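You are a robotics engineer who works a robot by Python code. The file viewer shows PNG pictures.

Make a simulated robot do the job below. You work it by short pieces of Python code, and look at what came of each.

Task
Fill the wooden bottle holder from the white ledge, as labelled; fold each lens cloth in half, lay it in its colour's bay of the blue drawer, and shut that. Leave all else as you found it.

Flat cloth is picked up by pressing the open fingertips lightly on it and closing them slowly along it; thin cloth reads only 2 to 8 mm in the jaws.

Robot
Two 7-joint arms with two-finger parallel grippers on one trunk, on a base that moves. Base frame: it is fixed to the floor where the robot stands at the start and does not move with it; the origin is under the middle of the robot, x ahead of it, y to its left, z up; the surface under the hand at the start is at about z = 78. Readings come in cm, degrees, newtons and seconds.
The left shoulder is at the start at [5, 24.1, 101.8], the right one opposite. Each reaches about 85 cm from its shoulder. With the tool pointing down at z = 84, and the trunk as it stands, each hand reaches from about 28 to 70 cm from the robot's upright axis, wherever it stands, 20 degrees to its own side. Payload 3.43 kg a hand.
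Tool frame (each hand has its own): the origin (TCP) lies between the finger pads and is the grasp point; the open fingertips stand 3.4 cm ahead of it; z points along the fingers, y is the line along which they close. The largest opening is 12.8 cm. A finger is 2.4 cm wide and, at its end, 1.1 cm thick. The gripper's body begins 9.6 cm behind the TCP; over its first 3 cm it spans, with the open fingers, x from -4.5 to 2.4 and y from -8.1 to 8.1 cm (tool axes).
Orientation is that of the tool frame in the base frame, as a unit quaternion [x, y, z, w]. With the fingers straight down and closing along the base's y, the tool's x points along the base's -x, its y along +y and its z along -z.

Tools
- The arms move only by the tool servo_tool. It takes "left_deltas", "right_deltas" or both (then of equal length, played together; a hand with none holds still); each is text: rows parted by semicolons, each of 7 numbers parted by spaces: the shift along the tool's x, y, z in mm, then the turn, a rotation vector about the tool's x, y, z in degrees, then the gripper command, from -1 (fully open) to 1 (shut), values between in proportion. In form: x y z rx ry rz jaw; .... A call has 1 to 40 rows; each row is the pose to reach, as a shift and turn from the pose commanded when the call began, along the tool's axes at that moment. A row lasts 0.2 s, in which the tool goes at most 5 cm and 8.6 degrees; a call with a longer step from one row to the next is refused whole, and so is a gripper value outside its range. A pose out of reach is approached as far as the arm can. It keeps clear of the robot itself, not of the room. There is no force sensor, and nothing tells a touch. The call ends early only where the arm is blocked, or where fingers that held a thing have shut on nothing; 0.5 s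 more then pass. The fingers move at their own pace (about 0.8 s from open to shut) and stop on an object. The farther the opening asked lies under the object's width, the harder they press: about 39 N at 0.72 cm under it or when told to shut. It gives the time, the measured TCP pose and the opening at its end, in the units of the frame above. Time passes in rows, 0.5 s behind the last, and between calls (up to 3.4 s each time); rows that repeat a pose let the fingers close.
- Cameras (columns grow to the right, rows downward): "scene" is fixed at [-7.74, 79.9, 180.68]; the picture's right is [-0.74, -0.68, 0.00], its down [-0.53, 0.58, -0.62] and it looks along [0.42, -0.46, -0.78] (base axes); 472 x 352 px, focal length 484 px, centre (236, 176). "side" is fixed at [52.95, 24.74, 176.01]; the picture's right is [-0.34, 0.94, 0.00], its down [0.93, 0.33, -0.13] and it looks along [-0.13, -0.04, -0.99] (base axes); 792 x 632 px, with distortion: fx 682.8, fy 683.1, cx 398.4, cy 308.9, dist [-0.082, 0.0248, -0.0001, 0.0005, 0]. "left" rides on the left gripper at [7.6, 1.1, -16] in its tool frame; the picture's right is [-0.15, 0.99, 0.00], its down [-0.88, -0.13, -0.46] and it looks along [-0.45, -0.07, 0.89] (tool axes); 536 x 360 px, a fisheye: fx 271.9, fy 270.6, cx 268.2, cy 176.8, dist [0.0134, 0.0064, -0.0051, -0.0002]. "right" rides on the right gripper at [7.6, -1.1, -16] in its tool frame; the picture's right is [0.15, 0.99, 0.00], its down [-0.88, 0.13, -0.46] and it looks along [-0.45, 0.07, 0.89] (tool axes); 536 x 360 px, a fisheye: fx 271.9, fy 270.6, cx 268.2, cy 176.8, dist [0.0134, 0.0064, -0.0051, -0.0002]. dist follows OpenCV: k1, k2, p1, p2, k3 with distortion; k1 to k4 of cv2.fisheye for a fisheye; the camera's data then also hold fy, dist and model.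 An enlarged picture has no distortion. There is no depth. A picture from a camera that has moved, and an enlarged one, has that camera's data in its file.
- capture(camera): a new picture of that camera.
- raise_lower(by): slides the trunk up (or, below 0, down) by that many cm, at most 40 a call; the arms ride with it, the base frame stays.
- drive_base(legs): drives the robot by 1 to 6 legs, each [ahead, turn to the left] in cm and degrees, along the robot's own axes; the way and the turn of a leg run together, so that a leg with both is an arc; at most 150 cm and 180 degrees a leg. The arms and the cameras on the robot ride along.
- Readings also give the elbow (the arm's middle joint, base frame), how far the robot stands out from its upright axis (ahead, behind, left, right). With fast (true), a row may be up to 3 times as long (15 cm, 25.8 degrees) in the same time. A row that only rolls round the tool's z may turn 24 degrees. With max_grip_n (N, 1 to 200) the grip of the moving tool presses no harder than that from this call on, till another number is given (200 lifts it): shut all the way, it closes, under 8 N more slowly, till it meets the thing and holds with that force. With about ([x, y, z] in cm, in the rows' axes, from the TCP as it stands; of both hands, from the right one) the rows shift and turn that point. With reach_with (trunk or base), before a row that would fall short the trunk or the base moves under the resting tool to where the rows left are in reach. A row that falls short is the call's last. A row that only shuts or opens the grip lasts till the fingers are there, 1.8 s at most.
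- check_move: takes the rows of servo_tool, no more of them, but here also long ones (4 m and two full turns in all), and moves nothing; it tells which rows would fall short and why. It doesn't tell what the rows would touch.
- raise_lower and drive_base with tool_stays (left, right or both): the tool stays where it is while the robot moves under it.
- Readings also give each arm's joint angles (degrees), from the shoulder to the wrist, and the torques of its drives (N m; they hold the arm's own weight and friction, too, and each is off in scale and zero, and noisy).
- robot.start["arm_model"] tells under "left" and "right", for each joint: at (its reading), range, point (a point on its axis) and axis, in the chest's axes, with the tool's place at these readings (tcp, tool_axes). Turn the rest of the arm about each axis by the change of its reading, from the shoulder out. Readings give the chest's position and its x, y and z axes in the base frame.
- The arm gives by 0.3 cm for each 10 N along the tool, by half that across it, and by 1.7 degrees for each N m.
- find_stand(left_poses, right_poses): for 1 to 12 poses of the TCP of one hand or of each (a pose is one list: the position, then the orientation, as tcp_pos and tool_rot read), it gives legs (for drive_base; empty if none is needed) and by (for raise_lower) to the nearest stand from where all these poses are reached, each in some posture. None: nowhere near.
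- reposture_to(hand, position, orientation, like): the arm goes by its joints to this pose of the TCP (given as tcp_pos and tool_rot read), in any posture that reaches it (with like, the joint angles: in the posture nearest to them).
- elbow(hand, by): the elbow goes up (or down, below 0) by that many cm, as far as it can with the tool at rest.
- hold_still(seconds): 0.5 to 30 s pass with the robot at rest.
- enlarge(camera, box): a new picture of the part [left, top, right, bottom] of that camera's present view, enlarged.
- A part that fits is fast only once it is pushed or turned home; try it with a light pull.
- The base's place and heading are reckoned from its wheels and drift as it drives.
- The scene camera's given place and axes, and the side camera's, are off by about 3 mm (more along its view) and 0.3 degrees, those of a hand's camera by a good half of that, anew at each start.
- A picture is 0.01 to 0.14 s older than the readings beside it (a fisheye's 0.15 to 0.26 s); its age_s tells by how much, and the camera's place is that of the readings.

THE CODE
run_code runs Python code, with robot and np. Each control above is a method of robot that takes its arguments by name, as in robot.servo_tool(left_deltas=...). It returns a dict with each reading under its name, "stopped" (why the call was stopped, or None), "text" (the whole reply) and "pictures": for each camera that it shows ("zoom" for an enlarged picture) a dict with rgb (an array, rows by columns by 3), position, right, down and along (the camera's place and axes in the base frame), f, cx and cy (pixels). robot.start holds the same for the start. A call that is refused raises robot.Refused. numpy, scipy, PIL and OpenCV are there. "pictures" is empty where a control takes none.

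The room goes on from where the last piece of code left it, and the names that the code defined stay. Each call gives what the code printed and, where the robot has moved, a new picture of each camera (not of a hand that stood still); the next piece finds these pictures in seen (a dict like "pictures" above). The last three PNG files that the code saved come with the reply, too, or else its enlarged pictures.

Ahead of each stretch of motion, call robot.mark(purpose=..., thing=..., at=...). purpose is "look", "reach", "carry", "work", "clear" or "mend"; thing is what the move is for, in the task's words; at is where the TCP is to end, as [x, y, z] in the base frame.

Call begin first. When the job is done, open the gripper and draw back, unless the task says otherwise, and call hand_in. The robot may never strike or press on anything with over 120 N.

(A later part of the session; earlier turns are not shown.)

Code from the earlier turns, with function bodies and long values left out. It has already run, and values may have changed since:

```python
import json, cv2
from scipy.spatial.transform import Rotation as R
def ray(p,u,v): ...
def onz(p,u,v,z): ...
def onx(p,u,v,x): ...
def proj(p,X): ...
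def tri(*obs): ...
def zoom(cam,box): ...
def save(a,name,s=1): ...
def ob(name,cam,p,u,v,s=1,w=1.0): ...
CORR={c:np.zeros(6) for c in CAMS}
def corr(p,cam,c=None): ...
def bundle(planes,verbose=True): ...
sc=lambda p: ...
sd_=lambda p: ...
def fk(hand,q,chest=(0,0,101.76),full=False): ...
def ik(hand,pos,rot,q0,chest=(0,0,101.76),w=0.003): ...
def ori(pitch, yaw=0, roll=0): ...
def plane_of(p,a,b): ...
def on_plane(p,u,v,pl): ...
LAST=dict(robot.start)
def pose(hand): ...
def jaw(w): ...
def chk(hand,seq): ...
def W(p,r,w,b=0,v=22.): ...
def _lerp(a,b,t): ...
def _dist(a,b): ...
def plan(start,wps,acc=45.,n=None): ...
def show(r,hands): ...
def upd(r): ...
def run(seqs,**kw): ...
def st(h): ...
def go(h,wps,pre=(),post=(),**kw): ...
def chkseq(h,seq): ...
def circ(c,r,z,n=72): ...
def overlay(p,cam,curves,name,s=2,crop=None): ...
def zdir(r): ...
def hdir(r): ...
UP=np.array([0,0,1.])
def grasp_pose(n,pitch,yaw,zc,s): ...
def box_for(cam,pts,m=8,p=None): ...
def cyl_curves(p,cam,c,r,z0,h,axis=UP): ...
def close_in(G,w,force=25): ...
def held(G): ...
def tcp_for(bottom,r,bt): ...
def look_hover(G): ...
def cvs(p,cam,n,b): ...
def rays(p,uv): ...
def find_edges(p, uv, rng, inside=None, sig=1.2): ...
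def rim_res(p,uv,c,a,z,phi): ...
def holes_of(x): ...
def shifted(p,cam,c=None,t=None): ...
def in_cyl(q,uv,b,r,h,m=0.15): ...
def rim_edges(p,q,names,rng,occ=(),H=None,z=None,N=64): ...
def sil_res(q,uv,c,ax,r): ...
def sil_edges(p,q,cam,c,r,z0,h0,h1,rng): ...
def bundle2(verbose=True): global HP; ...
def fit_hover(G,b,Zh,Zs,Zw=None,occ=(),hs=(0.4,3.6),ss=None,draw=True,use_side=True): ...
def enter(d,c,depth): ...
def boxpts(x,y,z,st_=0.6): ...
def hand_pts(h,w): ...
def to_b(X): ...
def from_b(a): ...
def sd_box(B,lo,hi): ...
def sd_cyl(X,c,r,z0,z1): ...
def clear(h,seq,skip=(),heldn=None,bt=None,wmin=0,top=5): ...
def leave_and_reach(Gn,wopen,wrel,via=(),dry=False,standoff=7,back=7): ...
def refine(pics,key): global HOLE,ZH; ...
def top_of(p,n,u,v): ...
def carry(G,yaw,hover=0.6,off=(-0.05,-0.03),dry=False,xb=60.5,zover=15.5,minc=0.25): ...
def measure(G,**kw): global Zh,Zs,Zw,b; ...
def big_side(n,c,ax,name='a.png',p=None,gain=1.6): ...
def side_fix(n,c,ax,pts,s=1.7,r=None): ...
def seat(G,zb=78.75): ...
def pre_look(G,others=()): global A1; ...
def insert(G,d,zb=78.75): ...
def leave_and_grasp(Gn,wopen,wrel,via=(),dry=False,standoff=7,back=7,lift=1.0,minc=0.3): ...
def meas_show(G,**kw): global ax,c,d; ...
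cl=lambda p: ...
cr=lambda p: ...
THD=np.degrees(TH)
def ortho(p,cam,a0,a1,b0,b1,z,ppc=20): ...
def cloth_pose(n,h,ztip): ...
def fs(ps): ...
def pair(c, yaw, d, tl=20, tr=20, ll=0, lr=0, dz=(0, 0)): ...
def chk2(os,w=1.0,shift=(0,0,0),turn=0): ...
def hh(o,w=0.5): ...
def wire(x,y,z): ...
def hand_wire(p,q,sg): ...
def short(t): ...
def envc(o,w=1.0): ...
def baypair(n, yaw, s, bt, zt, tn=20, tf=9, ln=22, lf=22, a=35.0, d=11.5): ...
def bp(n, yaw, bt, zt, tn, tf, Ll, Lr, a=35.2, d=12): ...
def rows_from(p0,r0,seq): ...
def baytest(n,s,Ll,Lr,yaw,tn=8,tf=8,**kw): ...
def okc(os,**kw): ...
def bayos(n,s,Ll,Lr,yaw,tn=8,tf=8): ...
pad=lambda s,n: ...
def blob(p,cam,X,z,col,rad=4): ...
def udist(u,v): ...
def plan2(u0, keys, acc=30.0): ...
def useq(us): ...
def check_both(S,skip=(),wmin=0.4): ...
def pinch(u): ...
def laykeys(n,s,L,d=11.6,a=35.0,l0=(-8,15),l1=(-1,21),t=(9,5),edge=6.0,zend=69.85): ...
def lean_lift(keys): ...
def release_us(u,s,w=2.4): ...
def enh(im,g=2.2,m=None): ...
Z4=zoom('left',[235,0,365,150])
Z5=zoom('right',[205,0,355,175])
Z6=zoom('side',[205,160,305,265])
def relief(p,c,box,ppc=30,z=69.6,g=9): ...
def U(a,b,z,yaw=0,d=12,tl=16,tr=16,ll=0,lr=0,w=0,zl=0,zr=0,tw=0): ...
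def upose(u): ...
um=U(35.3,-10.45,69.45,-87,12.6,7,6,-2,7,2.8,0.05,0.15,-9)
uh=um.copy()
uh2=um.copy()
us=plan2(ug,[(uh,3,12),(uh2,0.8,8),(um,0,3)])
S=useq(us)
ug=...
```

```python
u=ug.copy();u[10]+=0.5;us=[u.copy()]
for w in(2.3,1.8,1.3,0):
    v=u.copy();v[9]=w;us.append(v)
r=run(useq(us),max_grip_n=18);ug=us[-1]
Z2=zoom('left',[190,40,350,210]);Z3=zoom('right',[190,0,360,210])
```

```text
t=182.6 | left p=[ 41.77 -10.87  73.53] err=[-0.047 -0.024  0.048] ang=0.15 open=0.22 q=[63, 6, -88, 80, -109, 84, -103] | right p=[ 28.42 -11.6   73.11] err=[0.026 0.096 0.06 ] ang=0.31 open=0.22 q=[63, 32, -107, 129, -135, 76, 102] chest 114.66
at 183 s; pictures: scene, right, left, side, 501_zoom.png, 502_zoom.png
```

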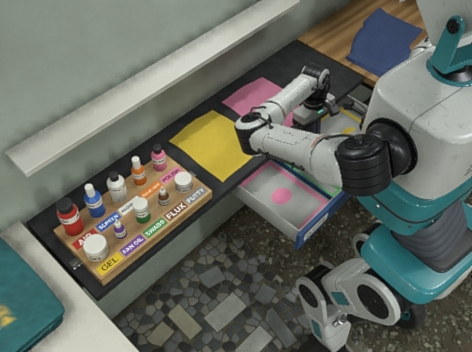

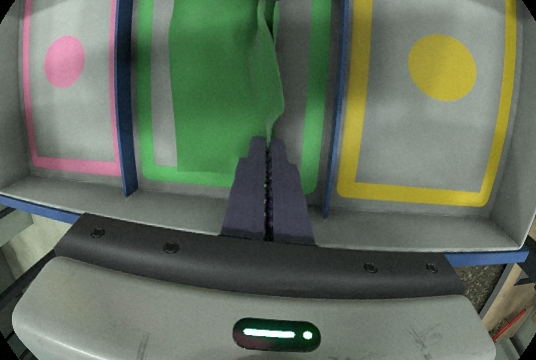

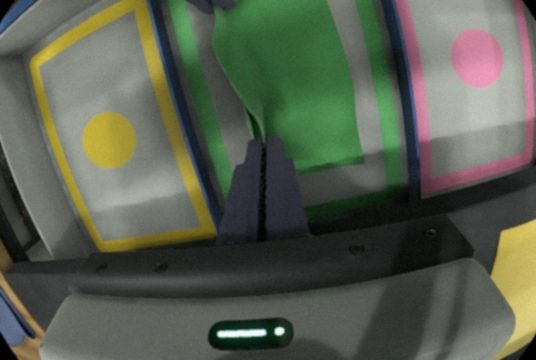

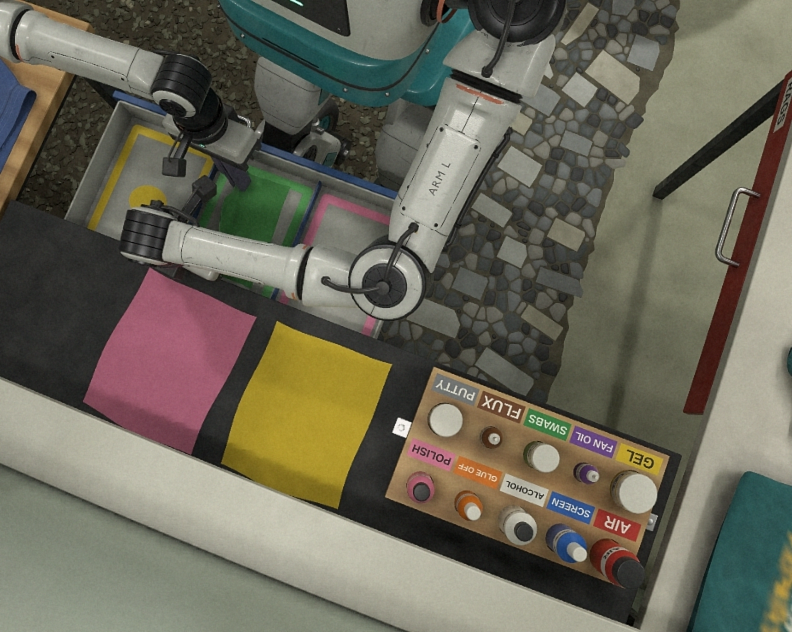

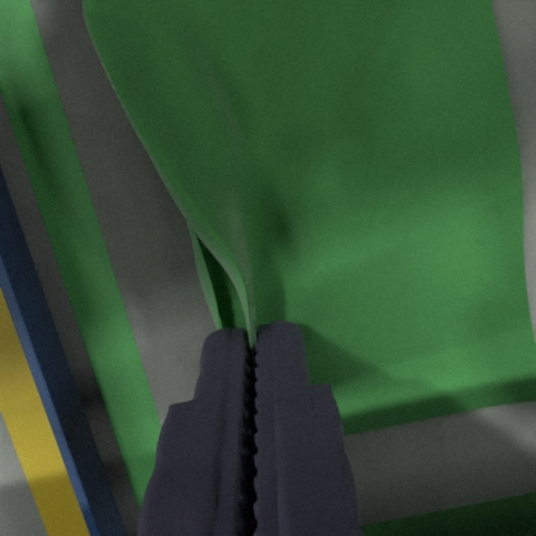

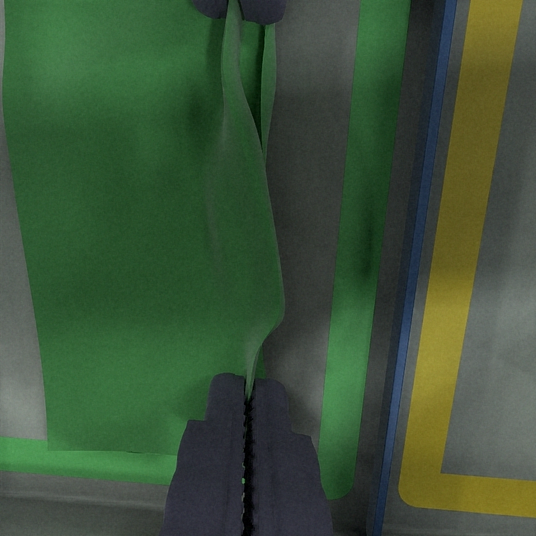

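```python
def mod(u,**k):
    v=u.copy()
    for n,x in k.items(): v[['a','b','z','yaw','d','tl','tr','ll','lr','w','zl','zr','tw'].index(n)]=x
    return v
k1=mod(ug,b=-5.5,z=78.5,a=35.1,yaw=-89,ll=-5,lr=9,zl=0.3,zr=0.15,tw=-5,d=12.55)
k2=mod(k1,b=-1,z=82.6,yaw=-90,ll=-7,lr=11,tw=-3,a=35.0)
k3=mod(k2,b=4.6,z=82.2)
k4=mod(k3,b=4.4,z=79.4)
us=plan2(ug,[(k1,3,10),(k2,2.5,10),(k3,1.5,9),(k4,0,7)]);S=useq(us)
if check_both(S):
    robot.mark(purpose='mend',thing='green lens cloth',at=S['right'][-1][0].round(1).tolist())
    r=run(S);ug=us[-1]
    Z=zoom('side',[240,150,370,300]);Z2=zoom('left',[170,0,380,210]);Z3=zoom('right',[170,0,380,210])
```

```text
15 every row is in reach
clearance [(('fing', 'dfloor'), (0.88, 0)), (('fing', 'bench'), (1.28, 0)), (('fing', 'div1'), (3.83, 0))]
clearance [(('fing', 'dfloor'), (0.37, 0)), (('fing', 'dfront'), (1.56, 0)), (('fing', 'div1'), (2.61, 0))]
hand-hand (1.9, 'cam', 'cam', 0)
t=186.2 | left p=[41.8   3.95 83.14] err=[ 0.006 -0.043 -0.019] ang=0.21 open=0.22 q=[65, 38, -77, 113, -100, 90, -102] | right p=[28.45  3.25 82.94] err=[ 0.047  0.017 -0.023] ang=0.34 open=0.22 q=[70, 4, -95, 122, -120, 87, 112] chest 114.78
at 186 s; pictures: scene, right, left, side, 506_zoom.png, 507_zoom.png, 508_zoom.png
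```

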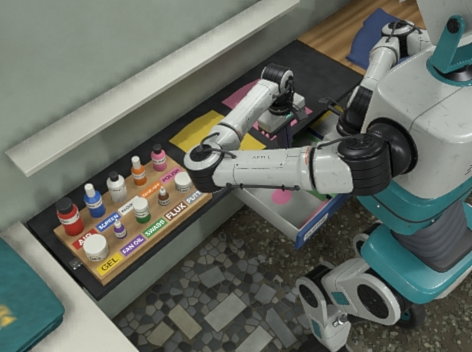

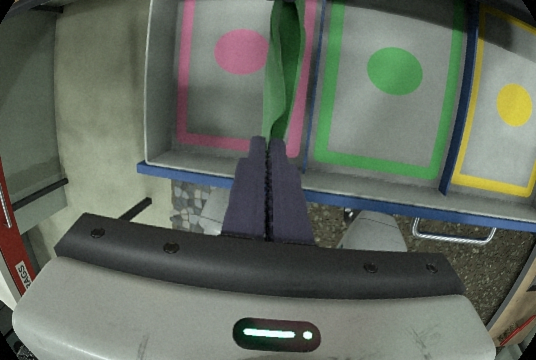

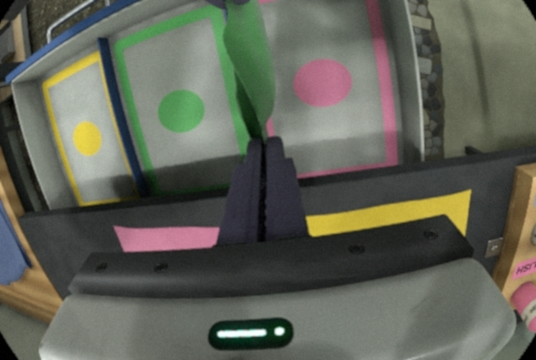

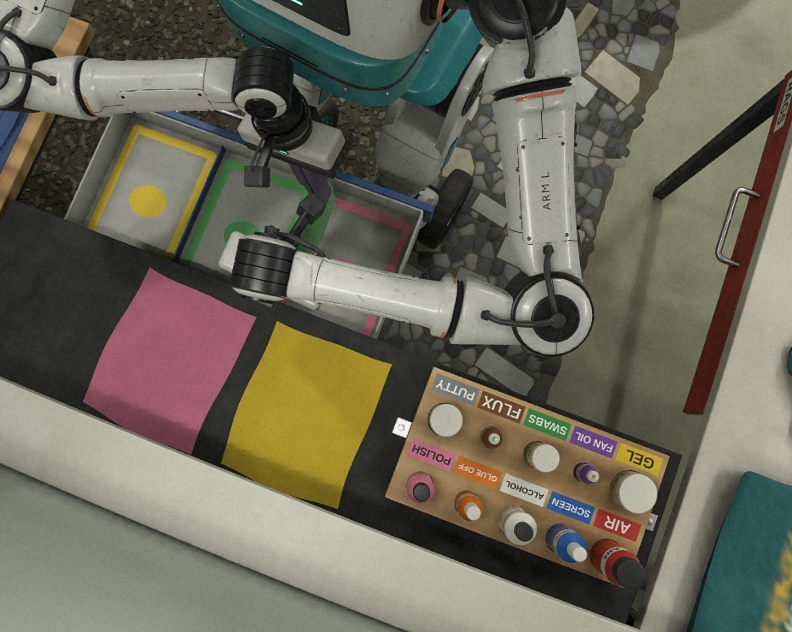

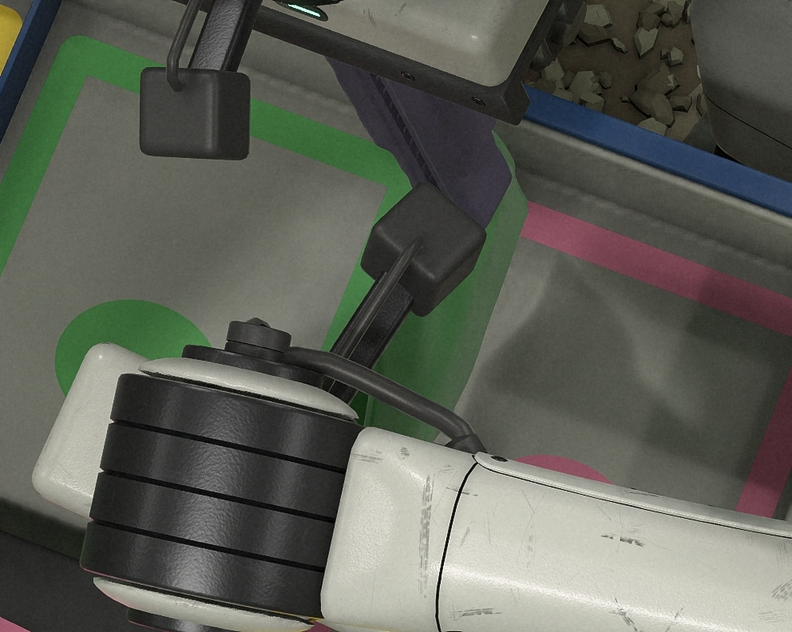

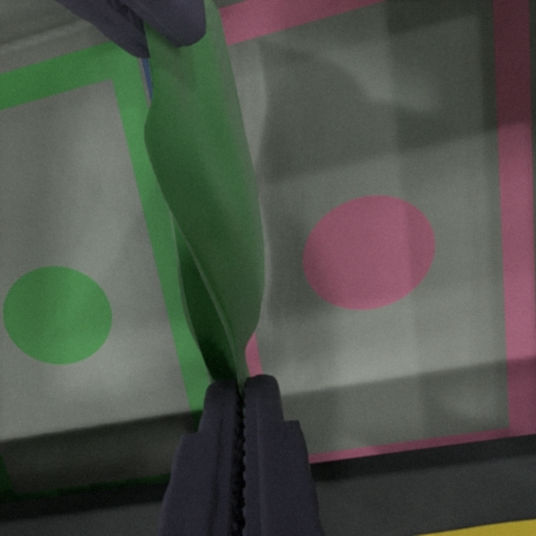

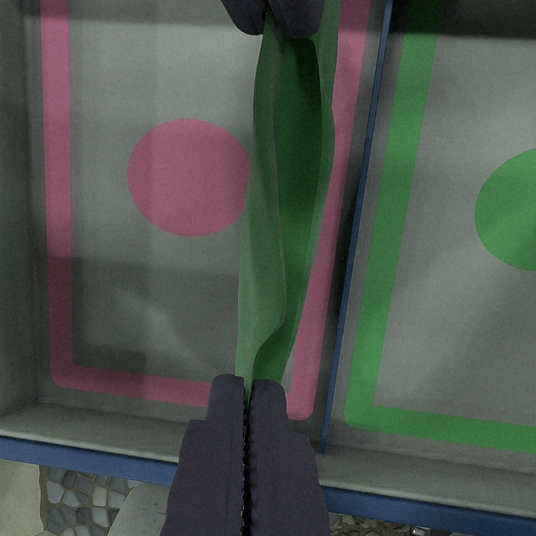

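```python
print(LAST['clock'], ug, LAST['left_opening'], LAST['right_opening'])
Z2=zoom('right',[240,0,340,150]);Z3=zoom('left',[205,0,295,150]);Z=zoom('scene',[285,130,345,205])
cv=[(np.array([from_b([a,4.4,z]) for a in np.linspace(26.2,44.2,20)]),col) for z,col in((70.0,(255,255,0)),(74,(255,0,0)),(79.6,(0,255,255)))]
a=dict(Z2);a['rgb']=enh(Z2['rgb'],2.5);b_=dict(Z3);b_['rgb']=enh(Z3['rgb'],2.5)
save(np.hstack([overlay(a,'right',cv,None,1.5),overlay(b_,'left',cv,None,1.5)]),'a.png');save(enh(Z['rgb'],1.5),'b.png',2)
```

```text
186.2 [ 35.     4.4   79.4  -90.    12.55   7.     6.    -7.    11.     0.     0.3    0.15  -3.  ] 0.22 0.22
at 186 s; pictures: a.png, b.png
```

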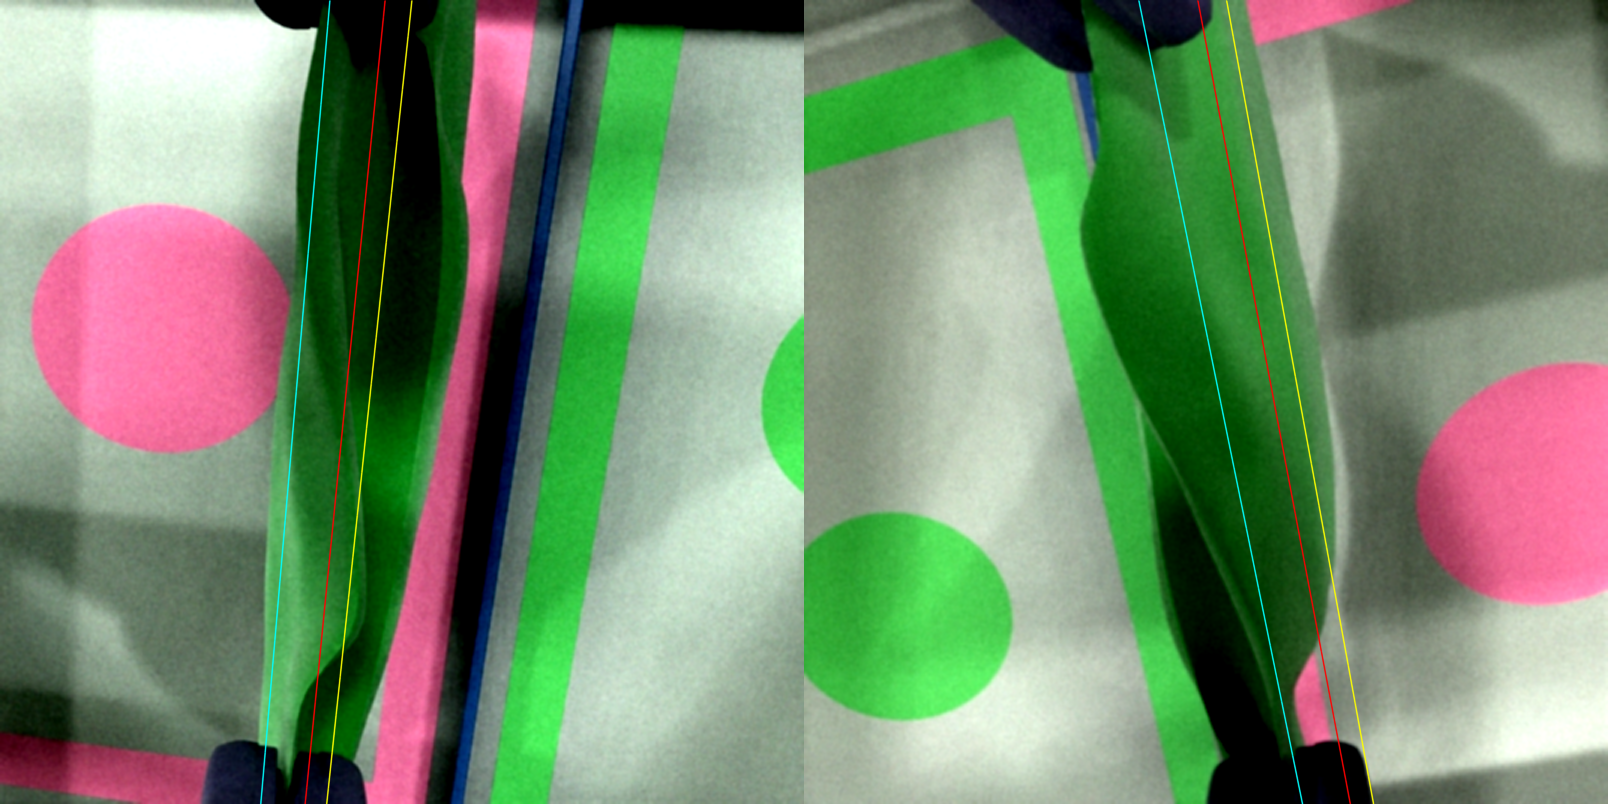

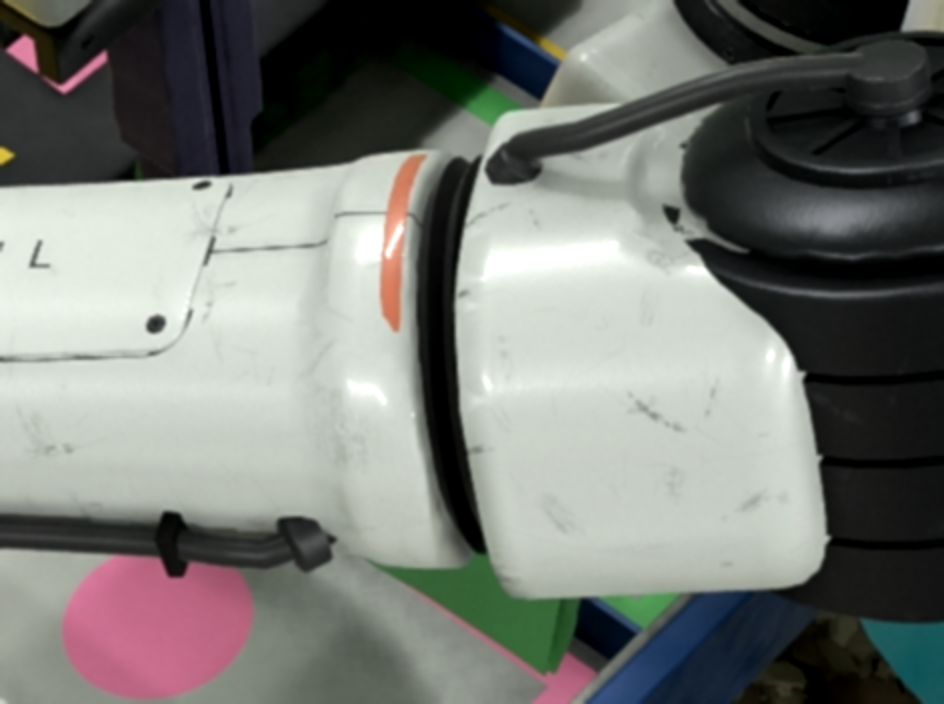

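```python
k1=mod(ug,b=3.6,z=79.0,d=13.05)
k2=mod(k1,b=-1.0,z=77.6,ll=-5,lr=13)
k3=mod(k1,b=-4.0,z=75.2,ll=-4,lr=14,zr=0.3)
us=plan2(ug,[(k1,0.4,4),(k2,2,6),(k3,0,6)]);S=useq(us)
if check_both(S):
    robot.mark(purpose='mend',thing='green lens cloth',at=S['right'][-1][0].round(1).tolist())
    r=run(S);ug=us[-1]
    Z=zoom('side',[220,150,350,300]);Z2=zoom('left',[200,0,400,200]);Z3=zoom('right',[140,0,340,200])
    save(np.hstack([enh(Z2['rgb'],2),enh(Z3['rgb'],2)]),'a.png',1.5);save(Z['rgb'],'b.png')
```

```text
10 every row is in reach
clearance [(('fing', 'bench'), (2.38, 9)), (('fing', 'div2'), (4.82, 7)), (('fing', 'dfloor'), (6.17, 9))]
clearance [(('fing', 'dfront'), (2.07, 9)), (('fing', 'div2'), (5.03, 8)), (('fing', 'dfloor'), (5.96, 9))]
hand-hand (3.4, 'body', 'cam', 0)
t=188.6 | left p=[41.85 -4.6  78.99] err=[-0.021 -0.014  0.014] ang=0.31 open=0.22 q=[65, 21, -82, 98, -106, 89, -98] | right p=[28.02 -5.29 78.93] err=[0.039 0.043 0.055] ang=0.17 open=0.22 q=[67, 25, -101, 132, -128, 77, 106] chest 114.72
at 189 s; pictures: scene, right, left, side, a.png, b.png
```

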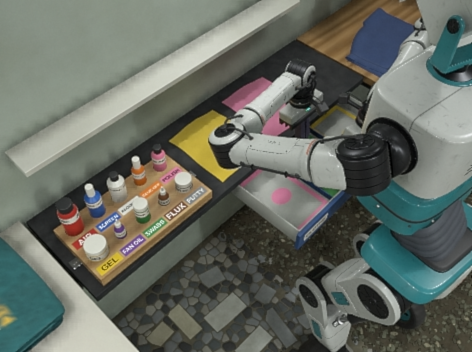

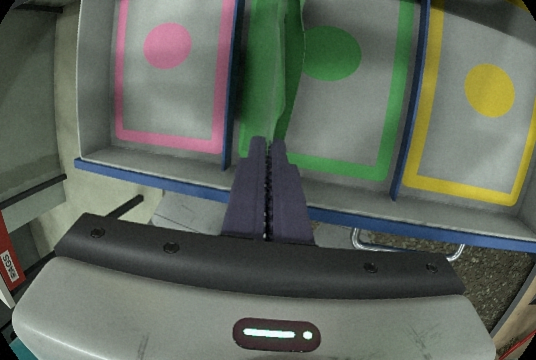

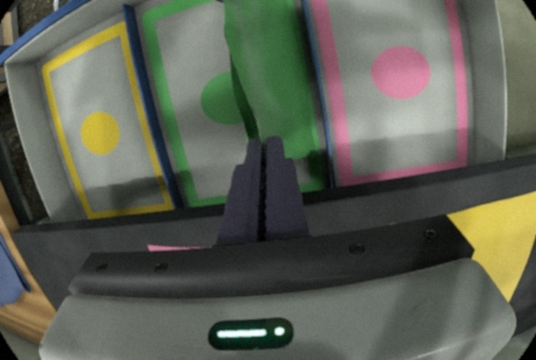

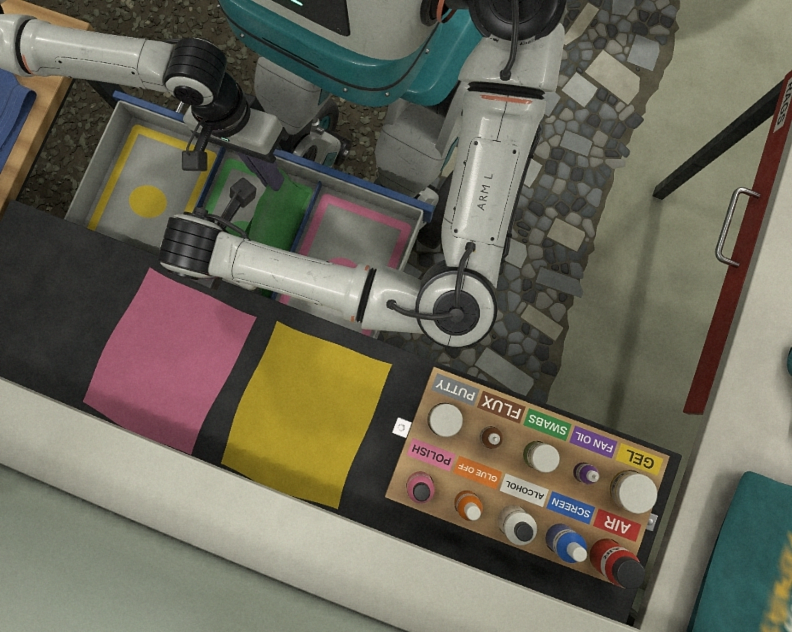

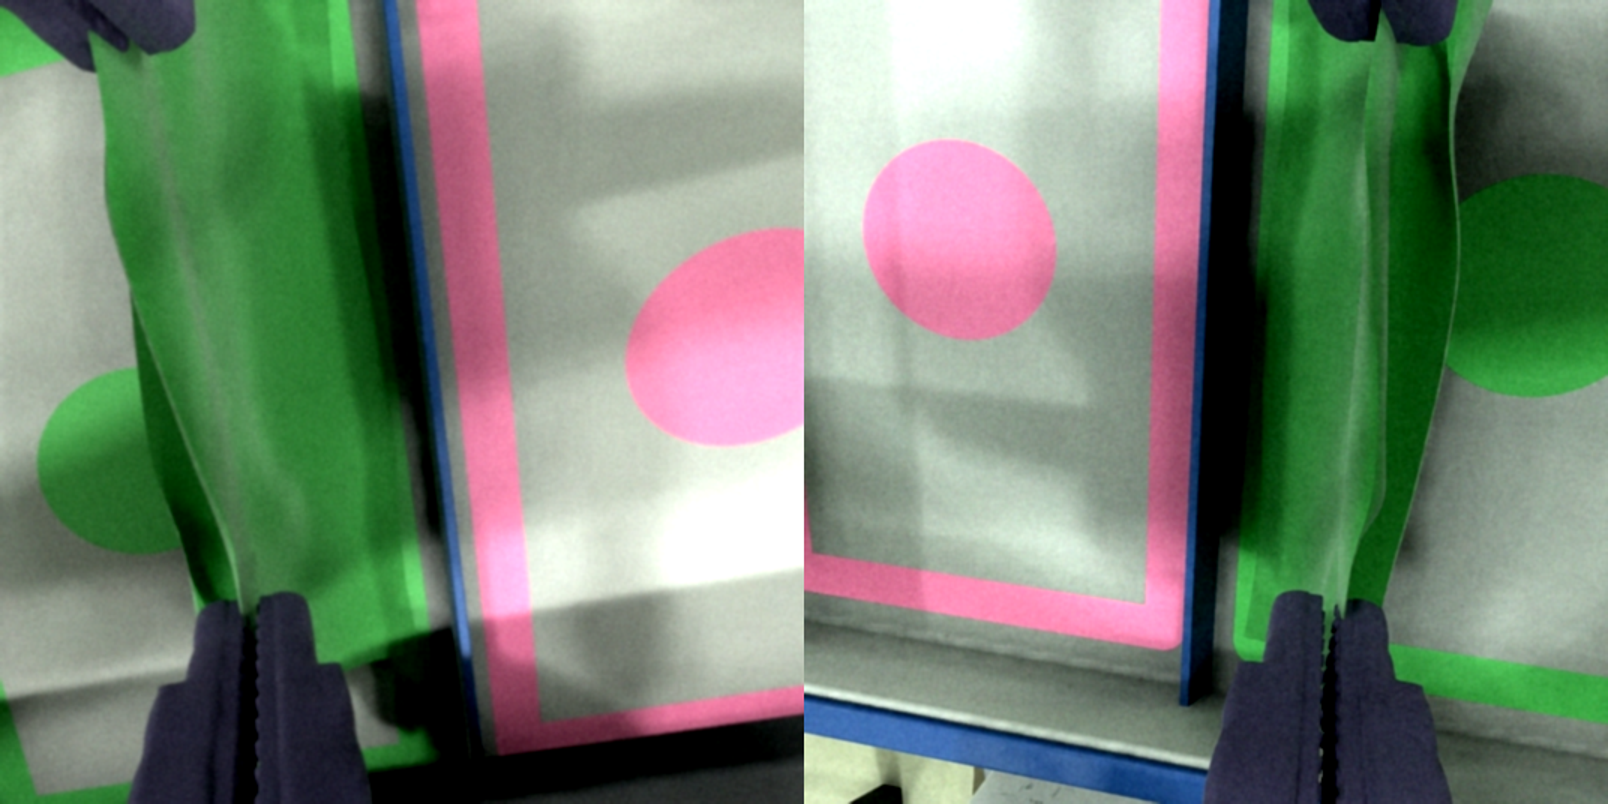

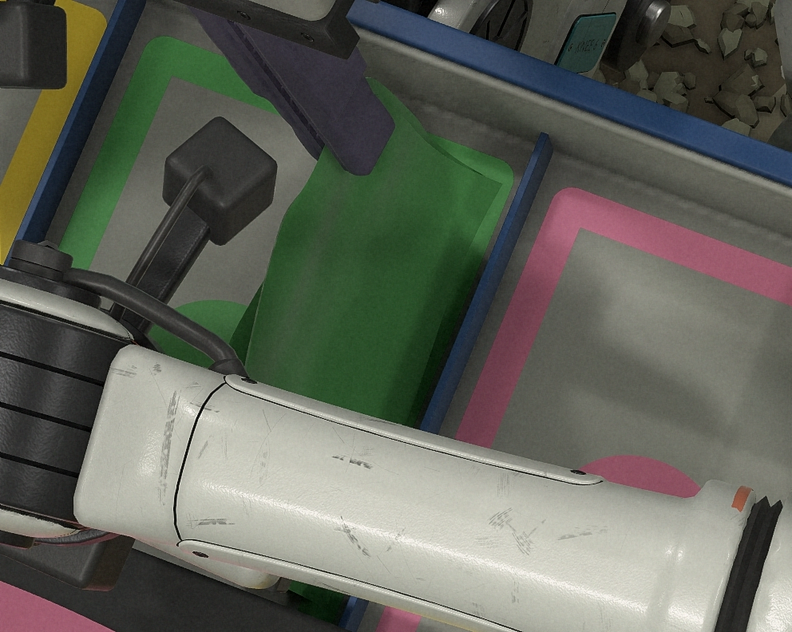

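```python
P={c:robot.capture(camera=c)['pictures'][c] for c in ['scene','side','left','right']}
save(P['side']['rgb'],'side.png')
save(np.vstack([P['left']['rgb'],P['right']['rgb']]),'hands.png',1.6)
p=P['scene'];uv=proj(corr(p,'scene'),np.array([from_b([35,-4,73])]))[0];print(uv)
z=zoom('scene',[uv[0]-55,uv[1]-45,uv[0]+55,uv[1]+45]);save(z['rgb'],'sc.png')
```

```text
[319.689 164.934]
at 189 s; pictures: side.png, hands.png, sc.png
```

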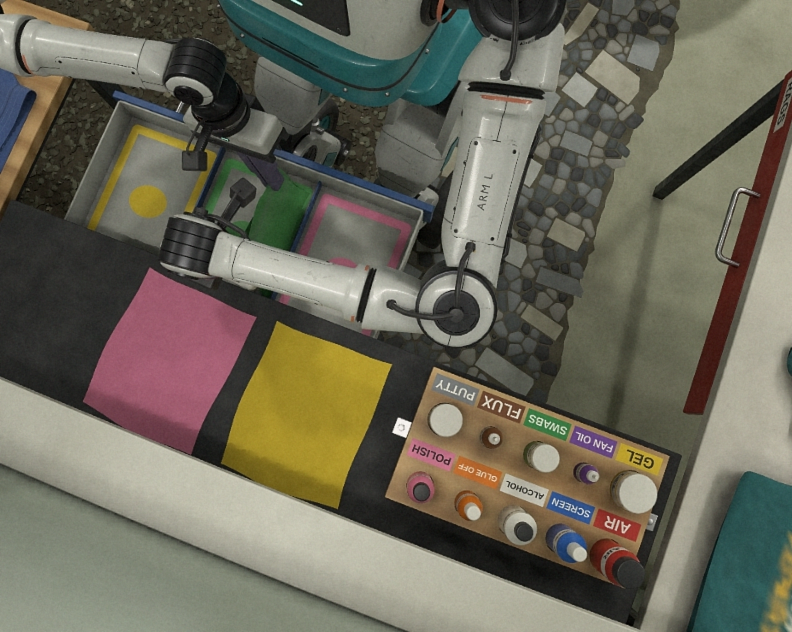

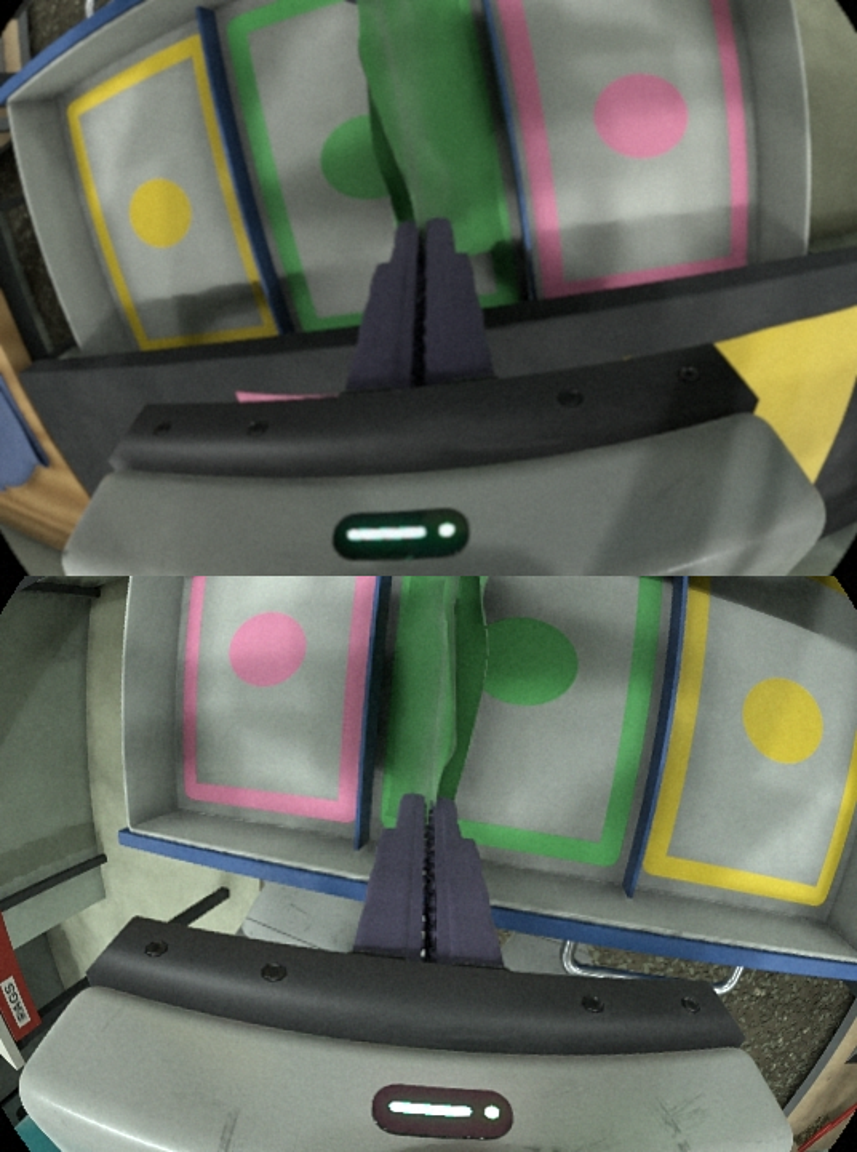

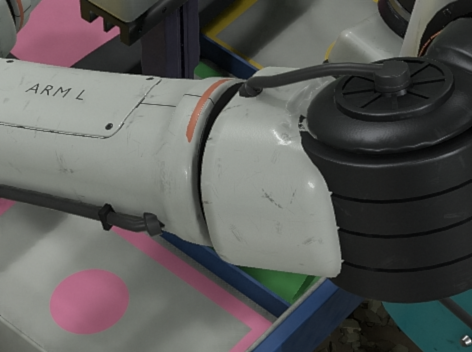

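```python
z1=zoom('left',[190,0,350,170]);z2=zoom('right',[200,0,340,170]);z3=zoom('side',[200,140,330,270])
save(enh(z1['rgb'],1.8),'z1.png',1.4);save(enh(z2['rgb'],1.8),'z2.png',1.4);save(enh(z3['rgb'],1.8),'z3.png')
```

```text
at 189 s; pictures: z1.png, z2.png, z3.png
```

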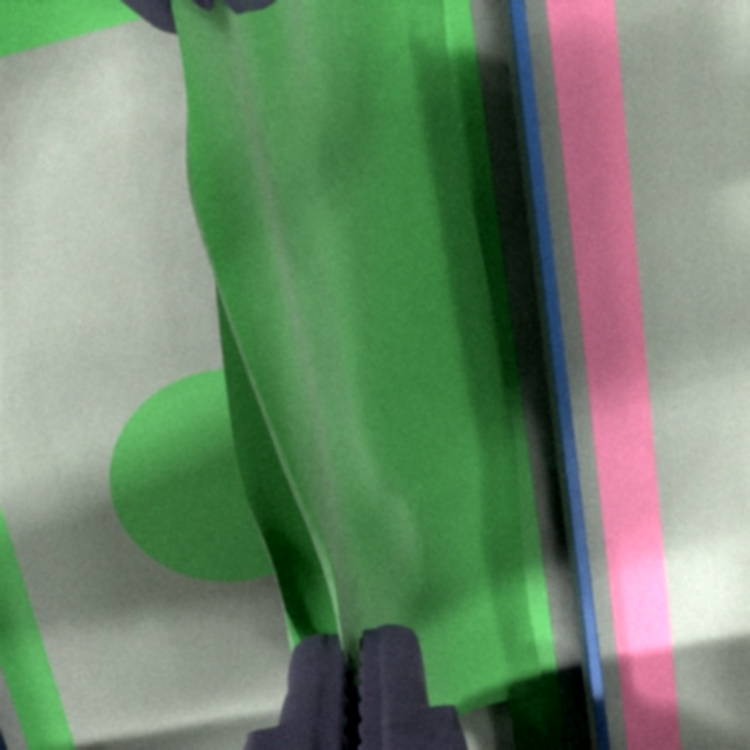

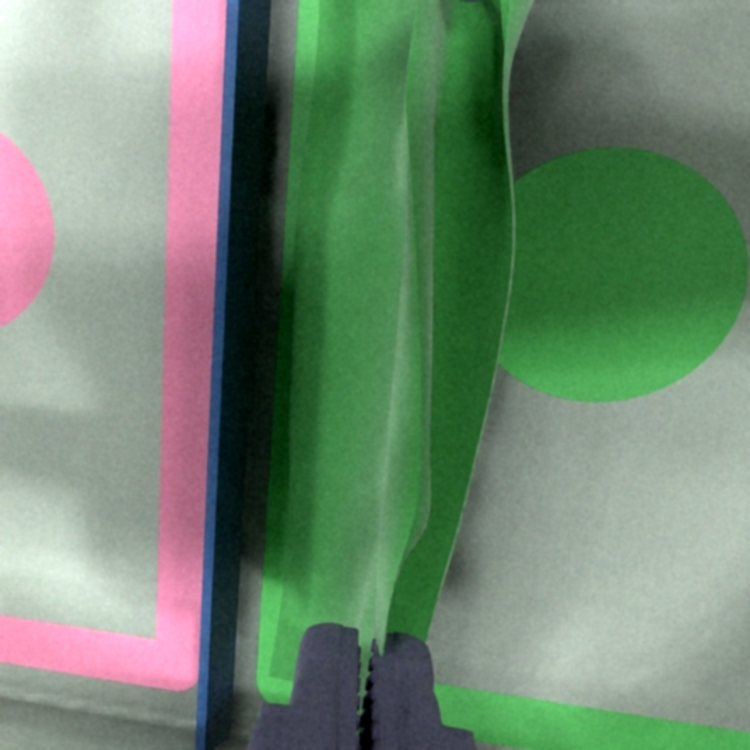

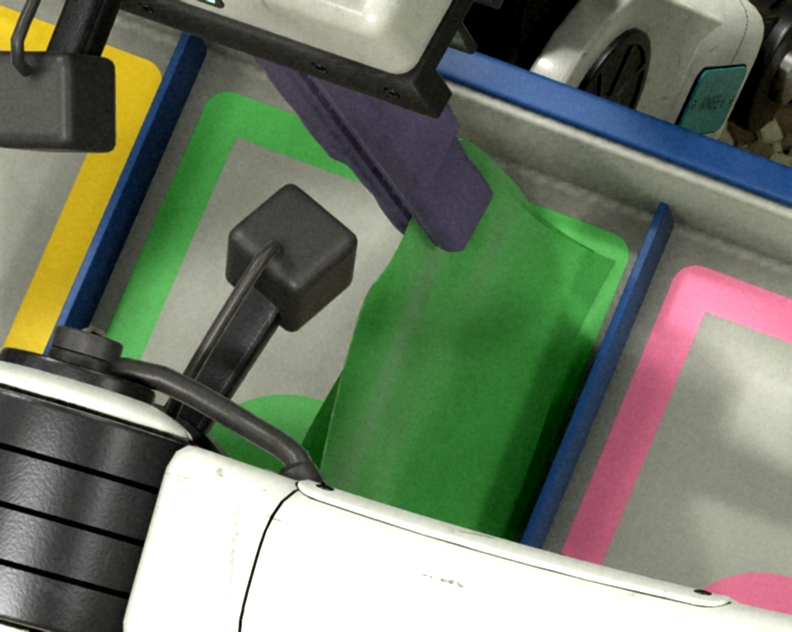

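```python
print(z1['rgb'].shape,z2['rgb'].shape,z3['rgb'].shape)
def rayz(p,uv):
    d=np.array(p['along'])+np.array(p['right'])*(uv[0]-p['cx'])/p['f']+np.array(p['down'])*(uv[1]-p['cy'])/p['f'];return np.array(p['position']),d/np.linalg.norm(d)
def curve3(pa,ca,pb,cb):
    cb=np.array(cb,float);t=np.linspace(0,len(cb)-1,200);cbi=np.c_[np.interp(t,range(len(cb)),cb[:,0]),np.interp(t,range(len(cb)),cb[:,1])]
    for q in ca:
        o,d=rayz(pa,q);best=[]
        for w in cbi:
            o2,d2=rayz(pb,w);n=np.cross(d,d2);e=(o2-o)@n/np.linalg.norm(n);s=np.linalg.lstsq(np.c_[d,-d2],o2-o,rcond=None)[0];best.append((e,o+s[0]*d))
        es=np.array([b[0] for b in best]);ix=np.where(es[:-1]*es[1:]<0)[0]
        print(np.round(q),[np.round(to_b(best[i][1]),1) for i in ix])
c1=np.array([(178,0),(188,100),(187,170),(200,230),(216,285),(225,380),(240,470),(262,545),(280,600),(290,640)])/1.4
c2=np.array([(530,0),(508,70),(508,150),(514,230),(508,300),(495,380),(475,470),(450,560),(430,640)])/1.4
c3=np.array([(410,220),(385,265),(368,290),(358,335),(345,365),(320,415),(303,450)])
A,B,C=corr(z1,'left'),corr(z2,'right'),corr(z3,'side')
print('L-R');curve3(A,c1,B,c2);print('side-R');curve3(C,c3,B,c2);print('side-L');curve3(C,c3,A,c1)
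for p in (A,B,C): print(np.round(to_b(p['position']),1))
```

```text
(536, 536, 3) (536, 536, 3) (632, 792, 3)
L-R
[127.   0.] []
[134.  71.] [array([30.2, -5.5, 73.6])]
[134. 121.] [array([31.4, -5.7, 74.1])]
[143. 164.] [array([32.4, -5.8, 73.6])]
[154. 204.] [array([33.3, -5.8, 73. ])]
[161. 271.] [array([35.1, -6. , 73.4])]
[171. 336.] [array([37. , -6.1, 73.7])]
[187. 389.] [array([38.6, -5.8, 74.3])]
[200. 429.] [array([39.7, -5.7, 74.5])]
[207. 457.] [array([40.8, -5.8, 74. ])]
side-R
[410 220] []
[385 265] [array([30.5, -5.6, 74. ])]
[368 290] [array([31.5, -5.7, 74.1])]
[358 335] [array([32.8, -5.8, 73. ])]
[345 365] [array([33.8, -5.9, 72.8])]
[320 415] [array([35.7, -6. , 72.8])]
[303 450] [array([37., -6., 73.])]
side-L
[410 220] []
[385 265] [array([30.8, -5.1, 75.4])]
[368 290] [array([31.6, -5.6, 74.6])]
[358 335] [array([32.6, -6.1, 71.9])]
[345 365] [array([33.6, -6.2, 71.6])]
[320 415] [array([35.2, -6.8, 70.1])]
[303 450] [array([36.5, -6.9, 70.1])]
[36.4 -1.2 95.5]
[34.1 -8.5 95.1]
[ 52.7  25.6 176.2]
at 189 s; pictures: none, as the robot has not moved
```

```python
k1=mod(ug,b=-8.0,z=72.4,ll=-4,lr=14.5);k2=mod(ug,b=-10.9,z=69.95,ll=-4,lr=15)
keys=lean_lift([(k1,1.5,6),(k2,0,4)])
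us=plan2(ug,keys);S=useq(us)
print(us[-1])
if check_both(S,skip=[('fing','dfloor')]):
    robot.mark(purpose='carry',thing='green lens cloth',at=[float(x) for x in S['right'][-1][0]])
    r=run(S);ug=us[-1]
    P={c:robot.capture(camera=c)['pictures'][c] for c in ['left','right']}
    z1=zoom('left',[190,0,370,180]);z2=zoom('right',[170,0,350,180]);z3=zoom('side',[190,130,330,270])
    save(enh(z1['rgb'],1.8),'z1.png',1.2);save(enh(z2['rgb'],1.8),'z2.png',1.2);save(enh(z3['rgb'],1.8),'z3.png')
```

```text
[ 35.    -10.9    69.95  -90.     13.05    7.      6.     -4.     15.      0.      0.091   0.336  -3.   ]
10 every row is in reach
clearance [(('fing', 'bench'), (1.42, 9)), (('fing', 'div1'), (3.03, 9)), (('body', 'bench'), (4.33, 9))]
clearance [(('fing', 'dfront'), (1.13, 9)), (('fing', 'div1'), (2.15, 9)), (('fing', 'div2'), (5.16, 0))]
hand-hand (3.6, 'cam', 'cam', 0)
t=190.9 | left p=[ 41.72 -11.54  73.53] err=[-0.02  -0.055  0.013] ang=0.27 open=0.22 q=[61, 7, -86, 81, -110, 83, -101] | right p=[ 27.9  -12.3   73.68] err=[ 0.055 -0.011  0.033] ang=0.18 open=0.22 q=[64, 41, -108, 132, -137, 64, 96] chest 114.76
at 191 s; pictures: scene, right, left, side, z1.png, z2.png, z3.png
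```

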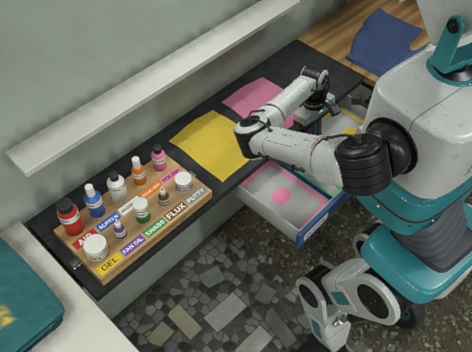

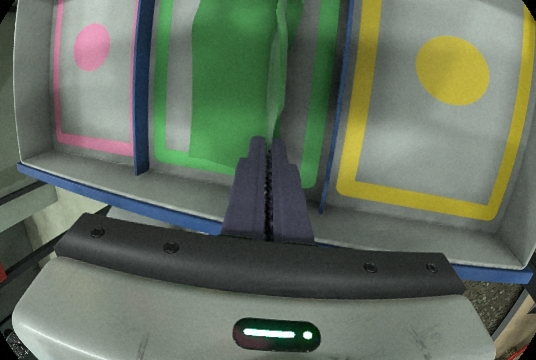

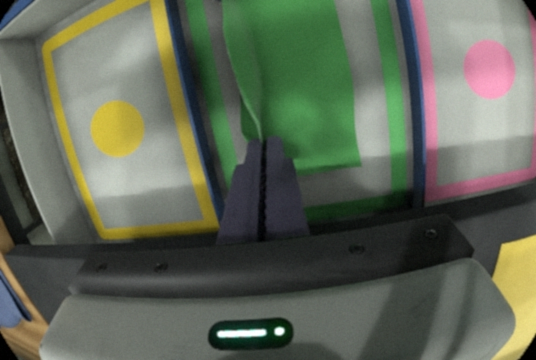

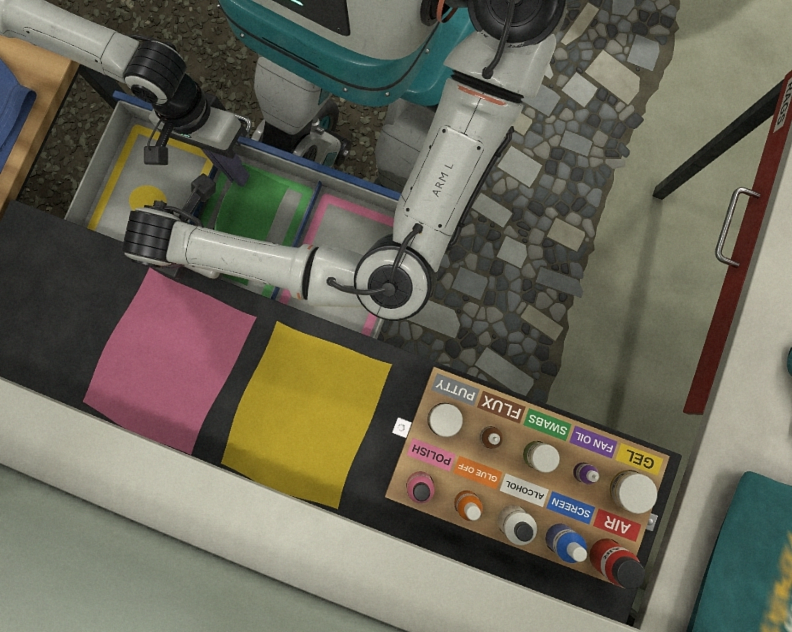

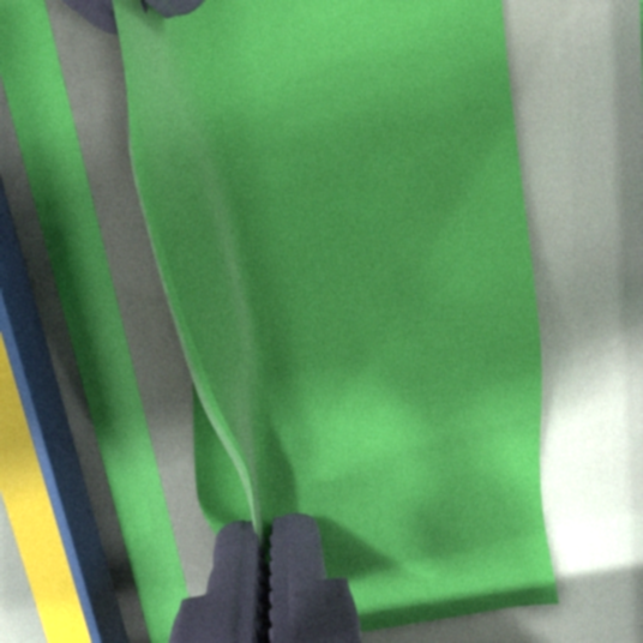

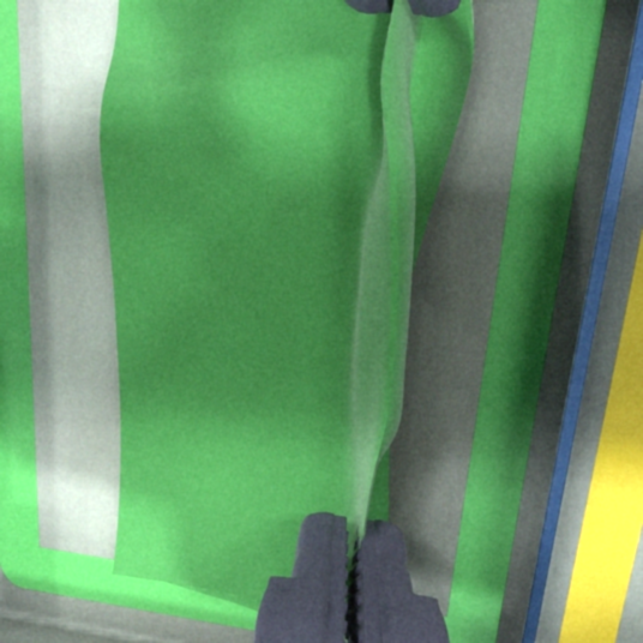

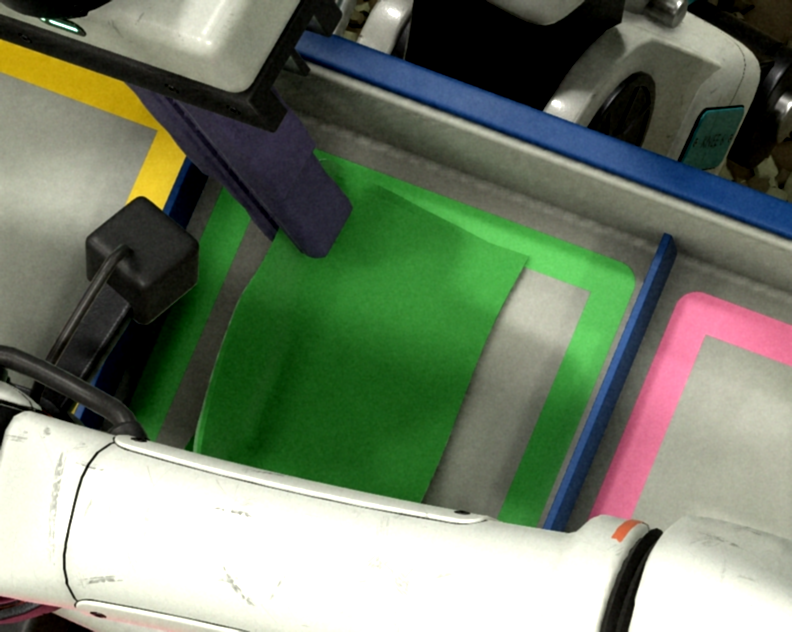

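```python
a_=mod(ug,w=1.4,b=ug[1]-0.2);b_=mod(ug,w=2.2,b=ug[1]-0.7,z=ug[2]+0.15);c_=mod(ug,w=2.2,b=ug[1]-1.3,z=ug[2]+0.7)
up1=mod(c_,z=74.2,b=ug[1]-1.6);up2=mod(c_,z=81.5,b=ug[1]-1.0,a=35.2,w=3.0)
us=[a_,a_,b_,c_]+plan2(c_,[(up1,1.5,10),(up2,0,16)]);S=useq(us)
ok=check_both(S,skip=[('fing','dfloor')]);print(ok)
```

```text
11 every row is in reach
clearance [(('fing', 'div1'), (0.73, 5)), (('fing', 'bench'), (1.37, 2)), (('body', 'bench'), (4.33, 0))]
clearance [(('fing', 'div1'), (0.46, 4)), (('fing', 'dfront'), (1.07, 2)), (('body', 'dfront'), (5.29, 0))]
hand-hand (3.8, 'body', 'cam', 0)
True
at 191 s; pictures: scene, side
```

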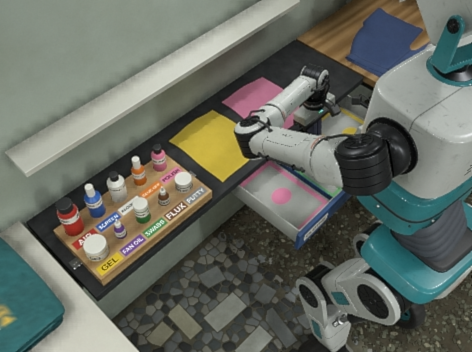

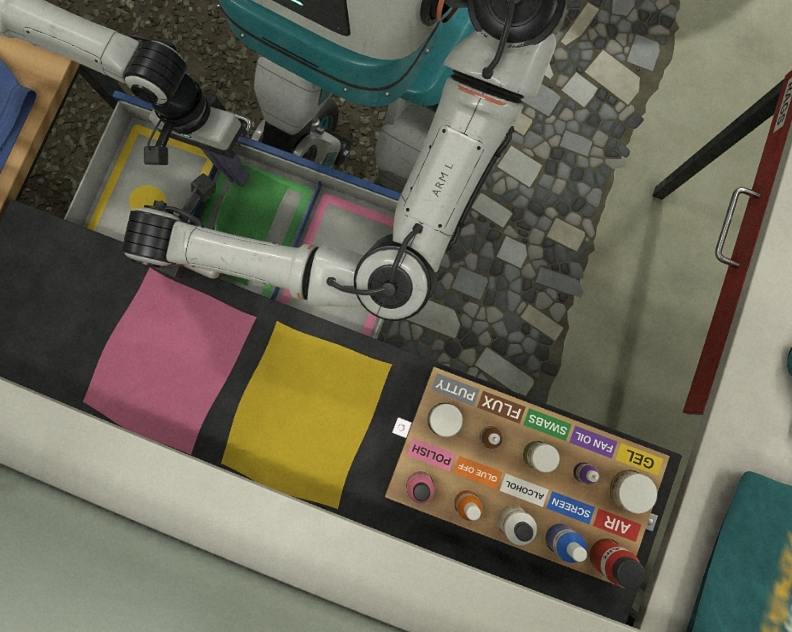

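```python
robot.mark(purpose='clear',thing='green lens cloth',at=[float(x) for x in S['right'][-1][0]])
r=run(S);ug=us[-1]
z1=zoom('left',[200,20,380,200]);z2=zoom('right',[170,20,350,200]);z3=zoom('side',[170,140,330,290])
save(enh(z1['rgb'],1.8),'z1.png',1.2);save(enh(z2['rgb'],1.8),'z2.png',1.2);save(enh(z3['rgb'],1.8),'z3.png')
```

```text
t=193.5 | left p=[ 41.95 -12.49  85.07] err=[ 0.029 -0.002  0.003] ang=0.16 open=2.83 q=[71, 6, -79, 87, -102, 94, -96] | right p=[ 28.11 -13.22  85.17] err=[ 0.084  0.072 -0.027] ang=0.23 open=2.93 q=[79, 45, -98, 144, -115, 73, 96] chest 114.75
at 194 s; pictures: scene, right, left, side, z1.png, z2.png, z3.png
```

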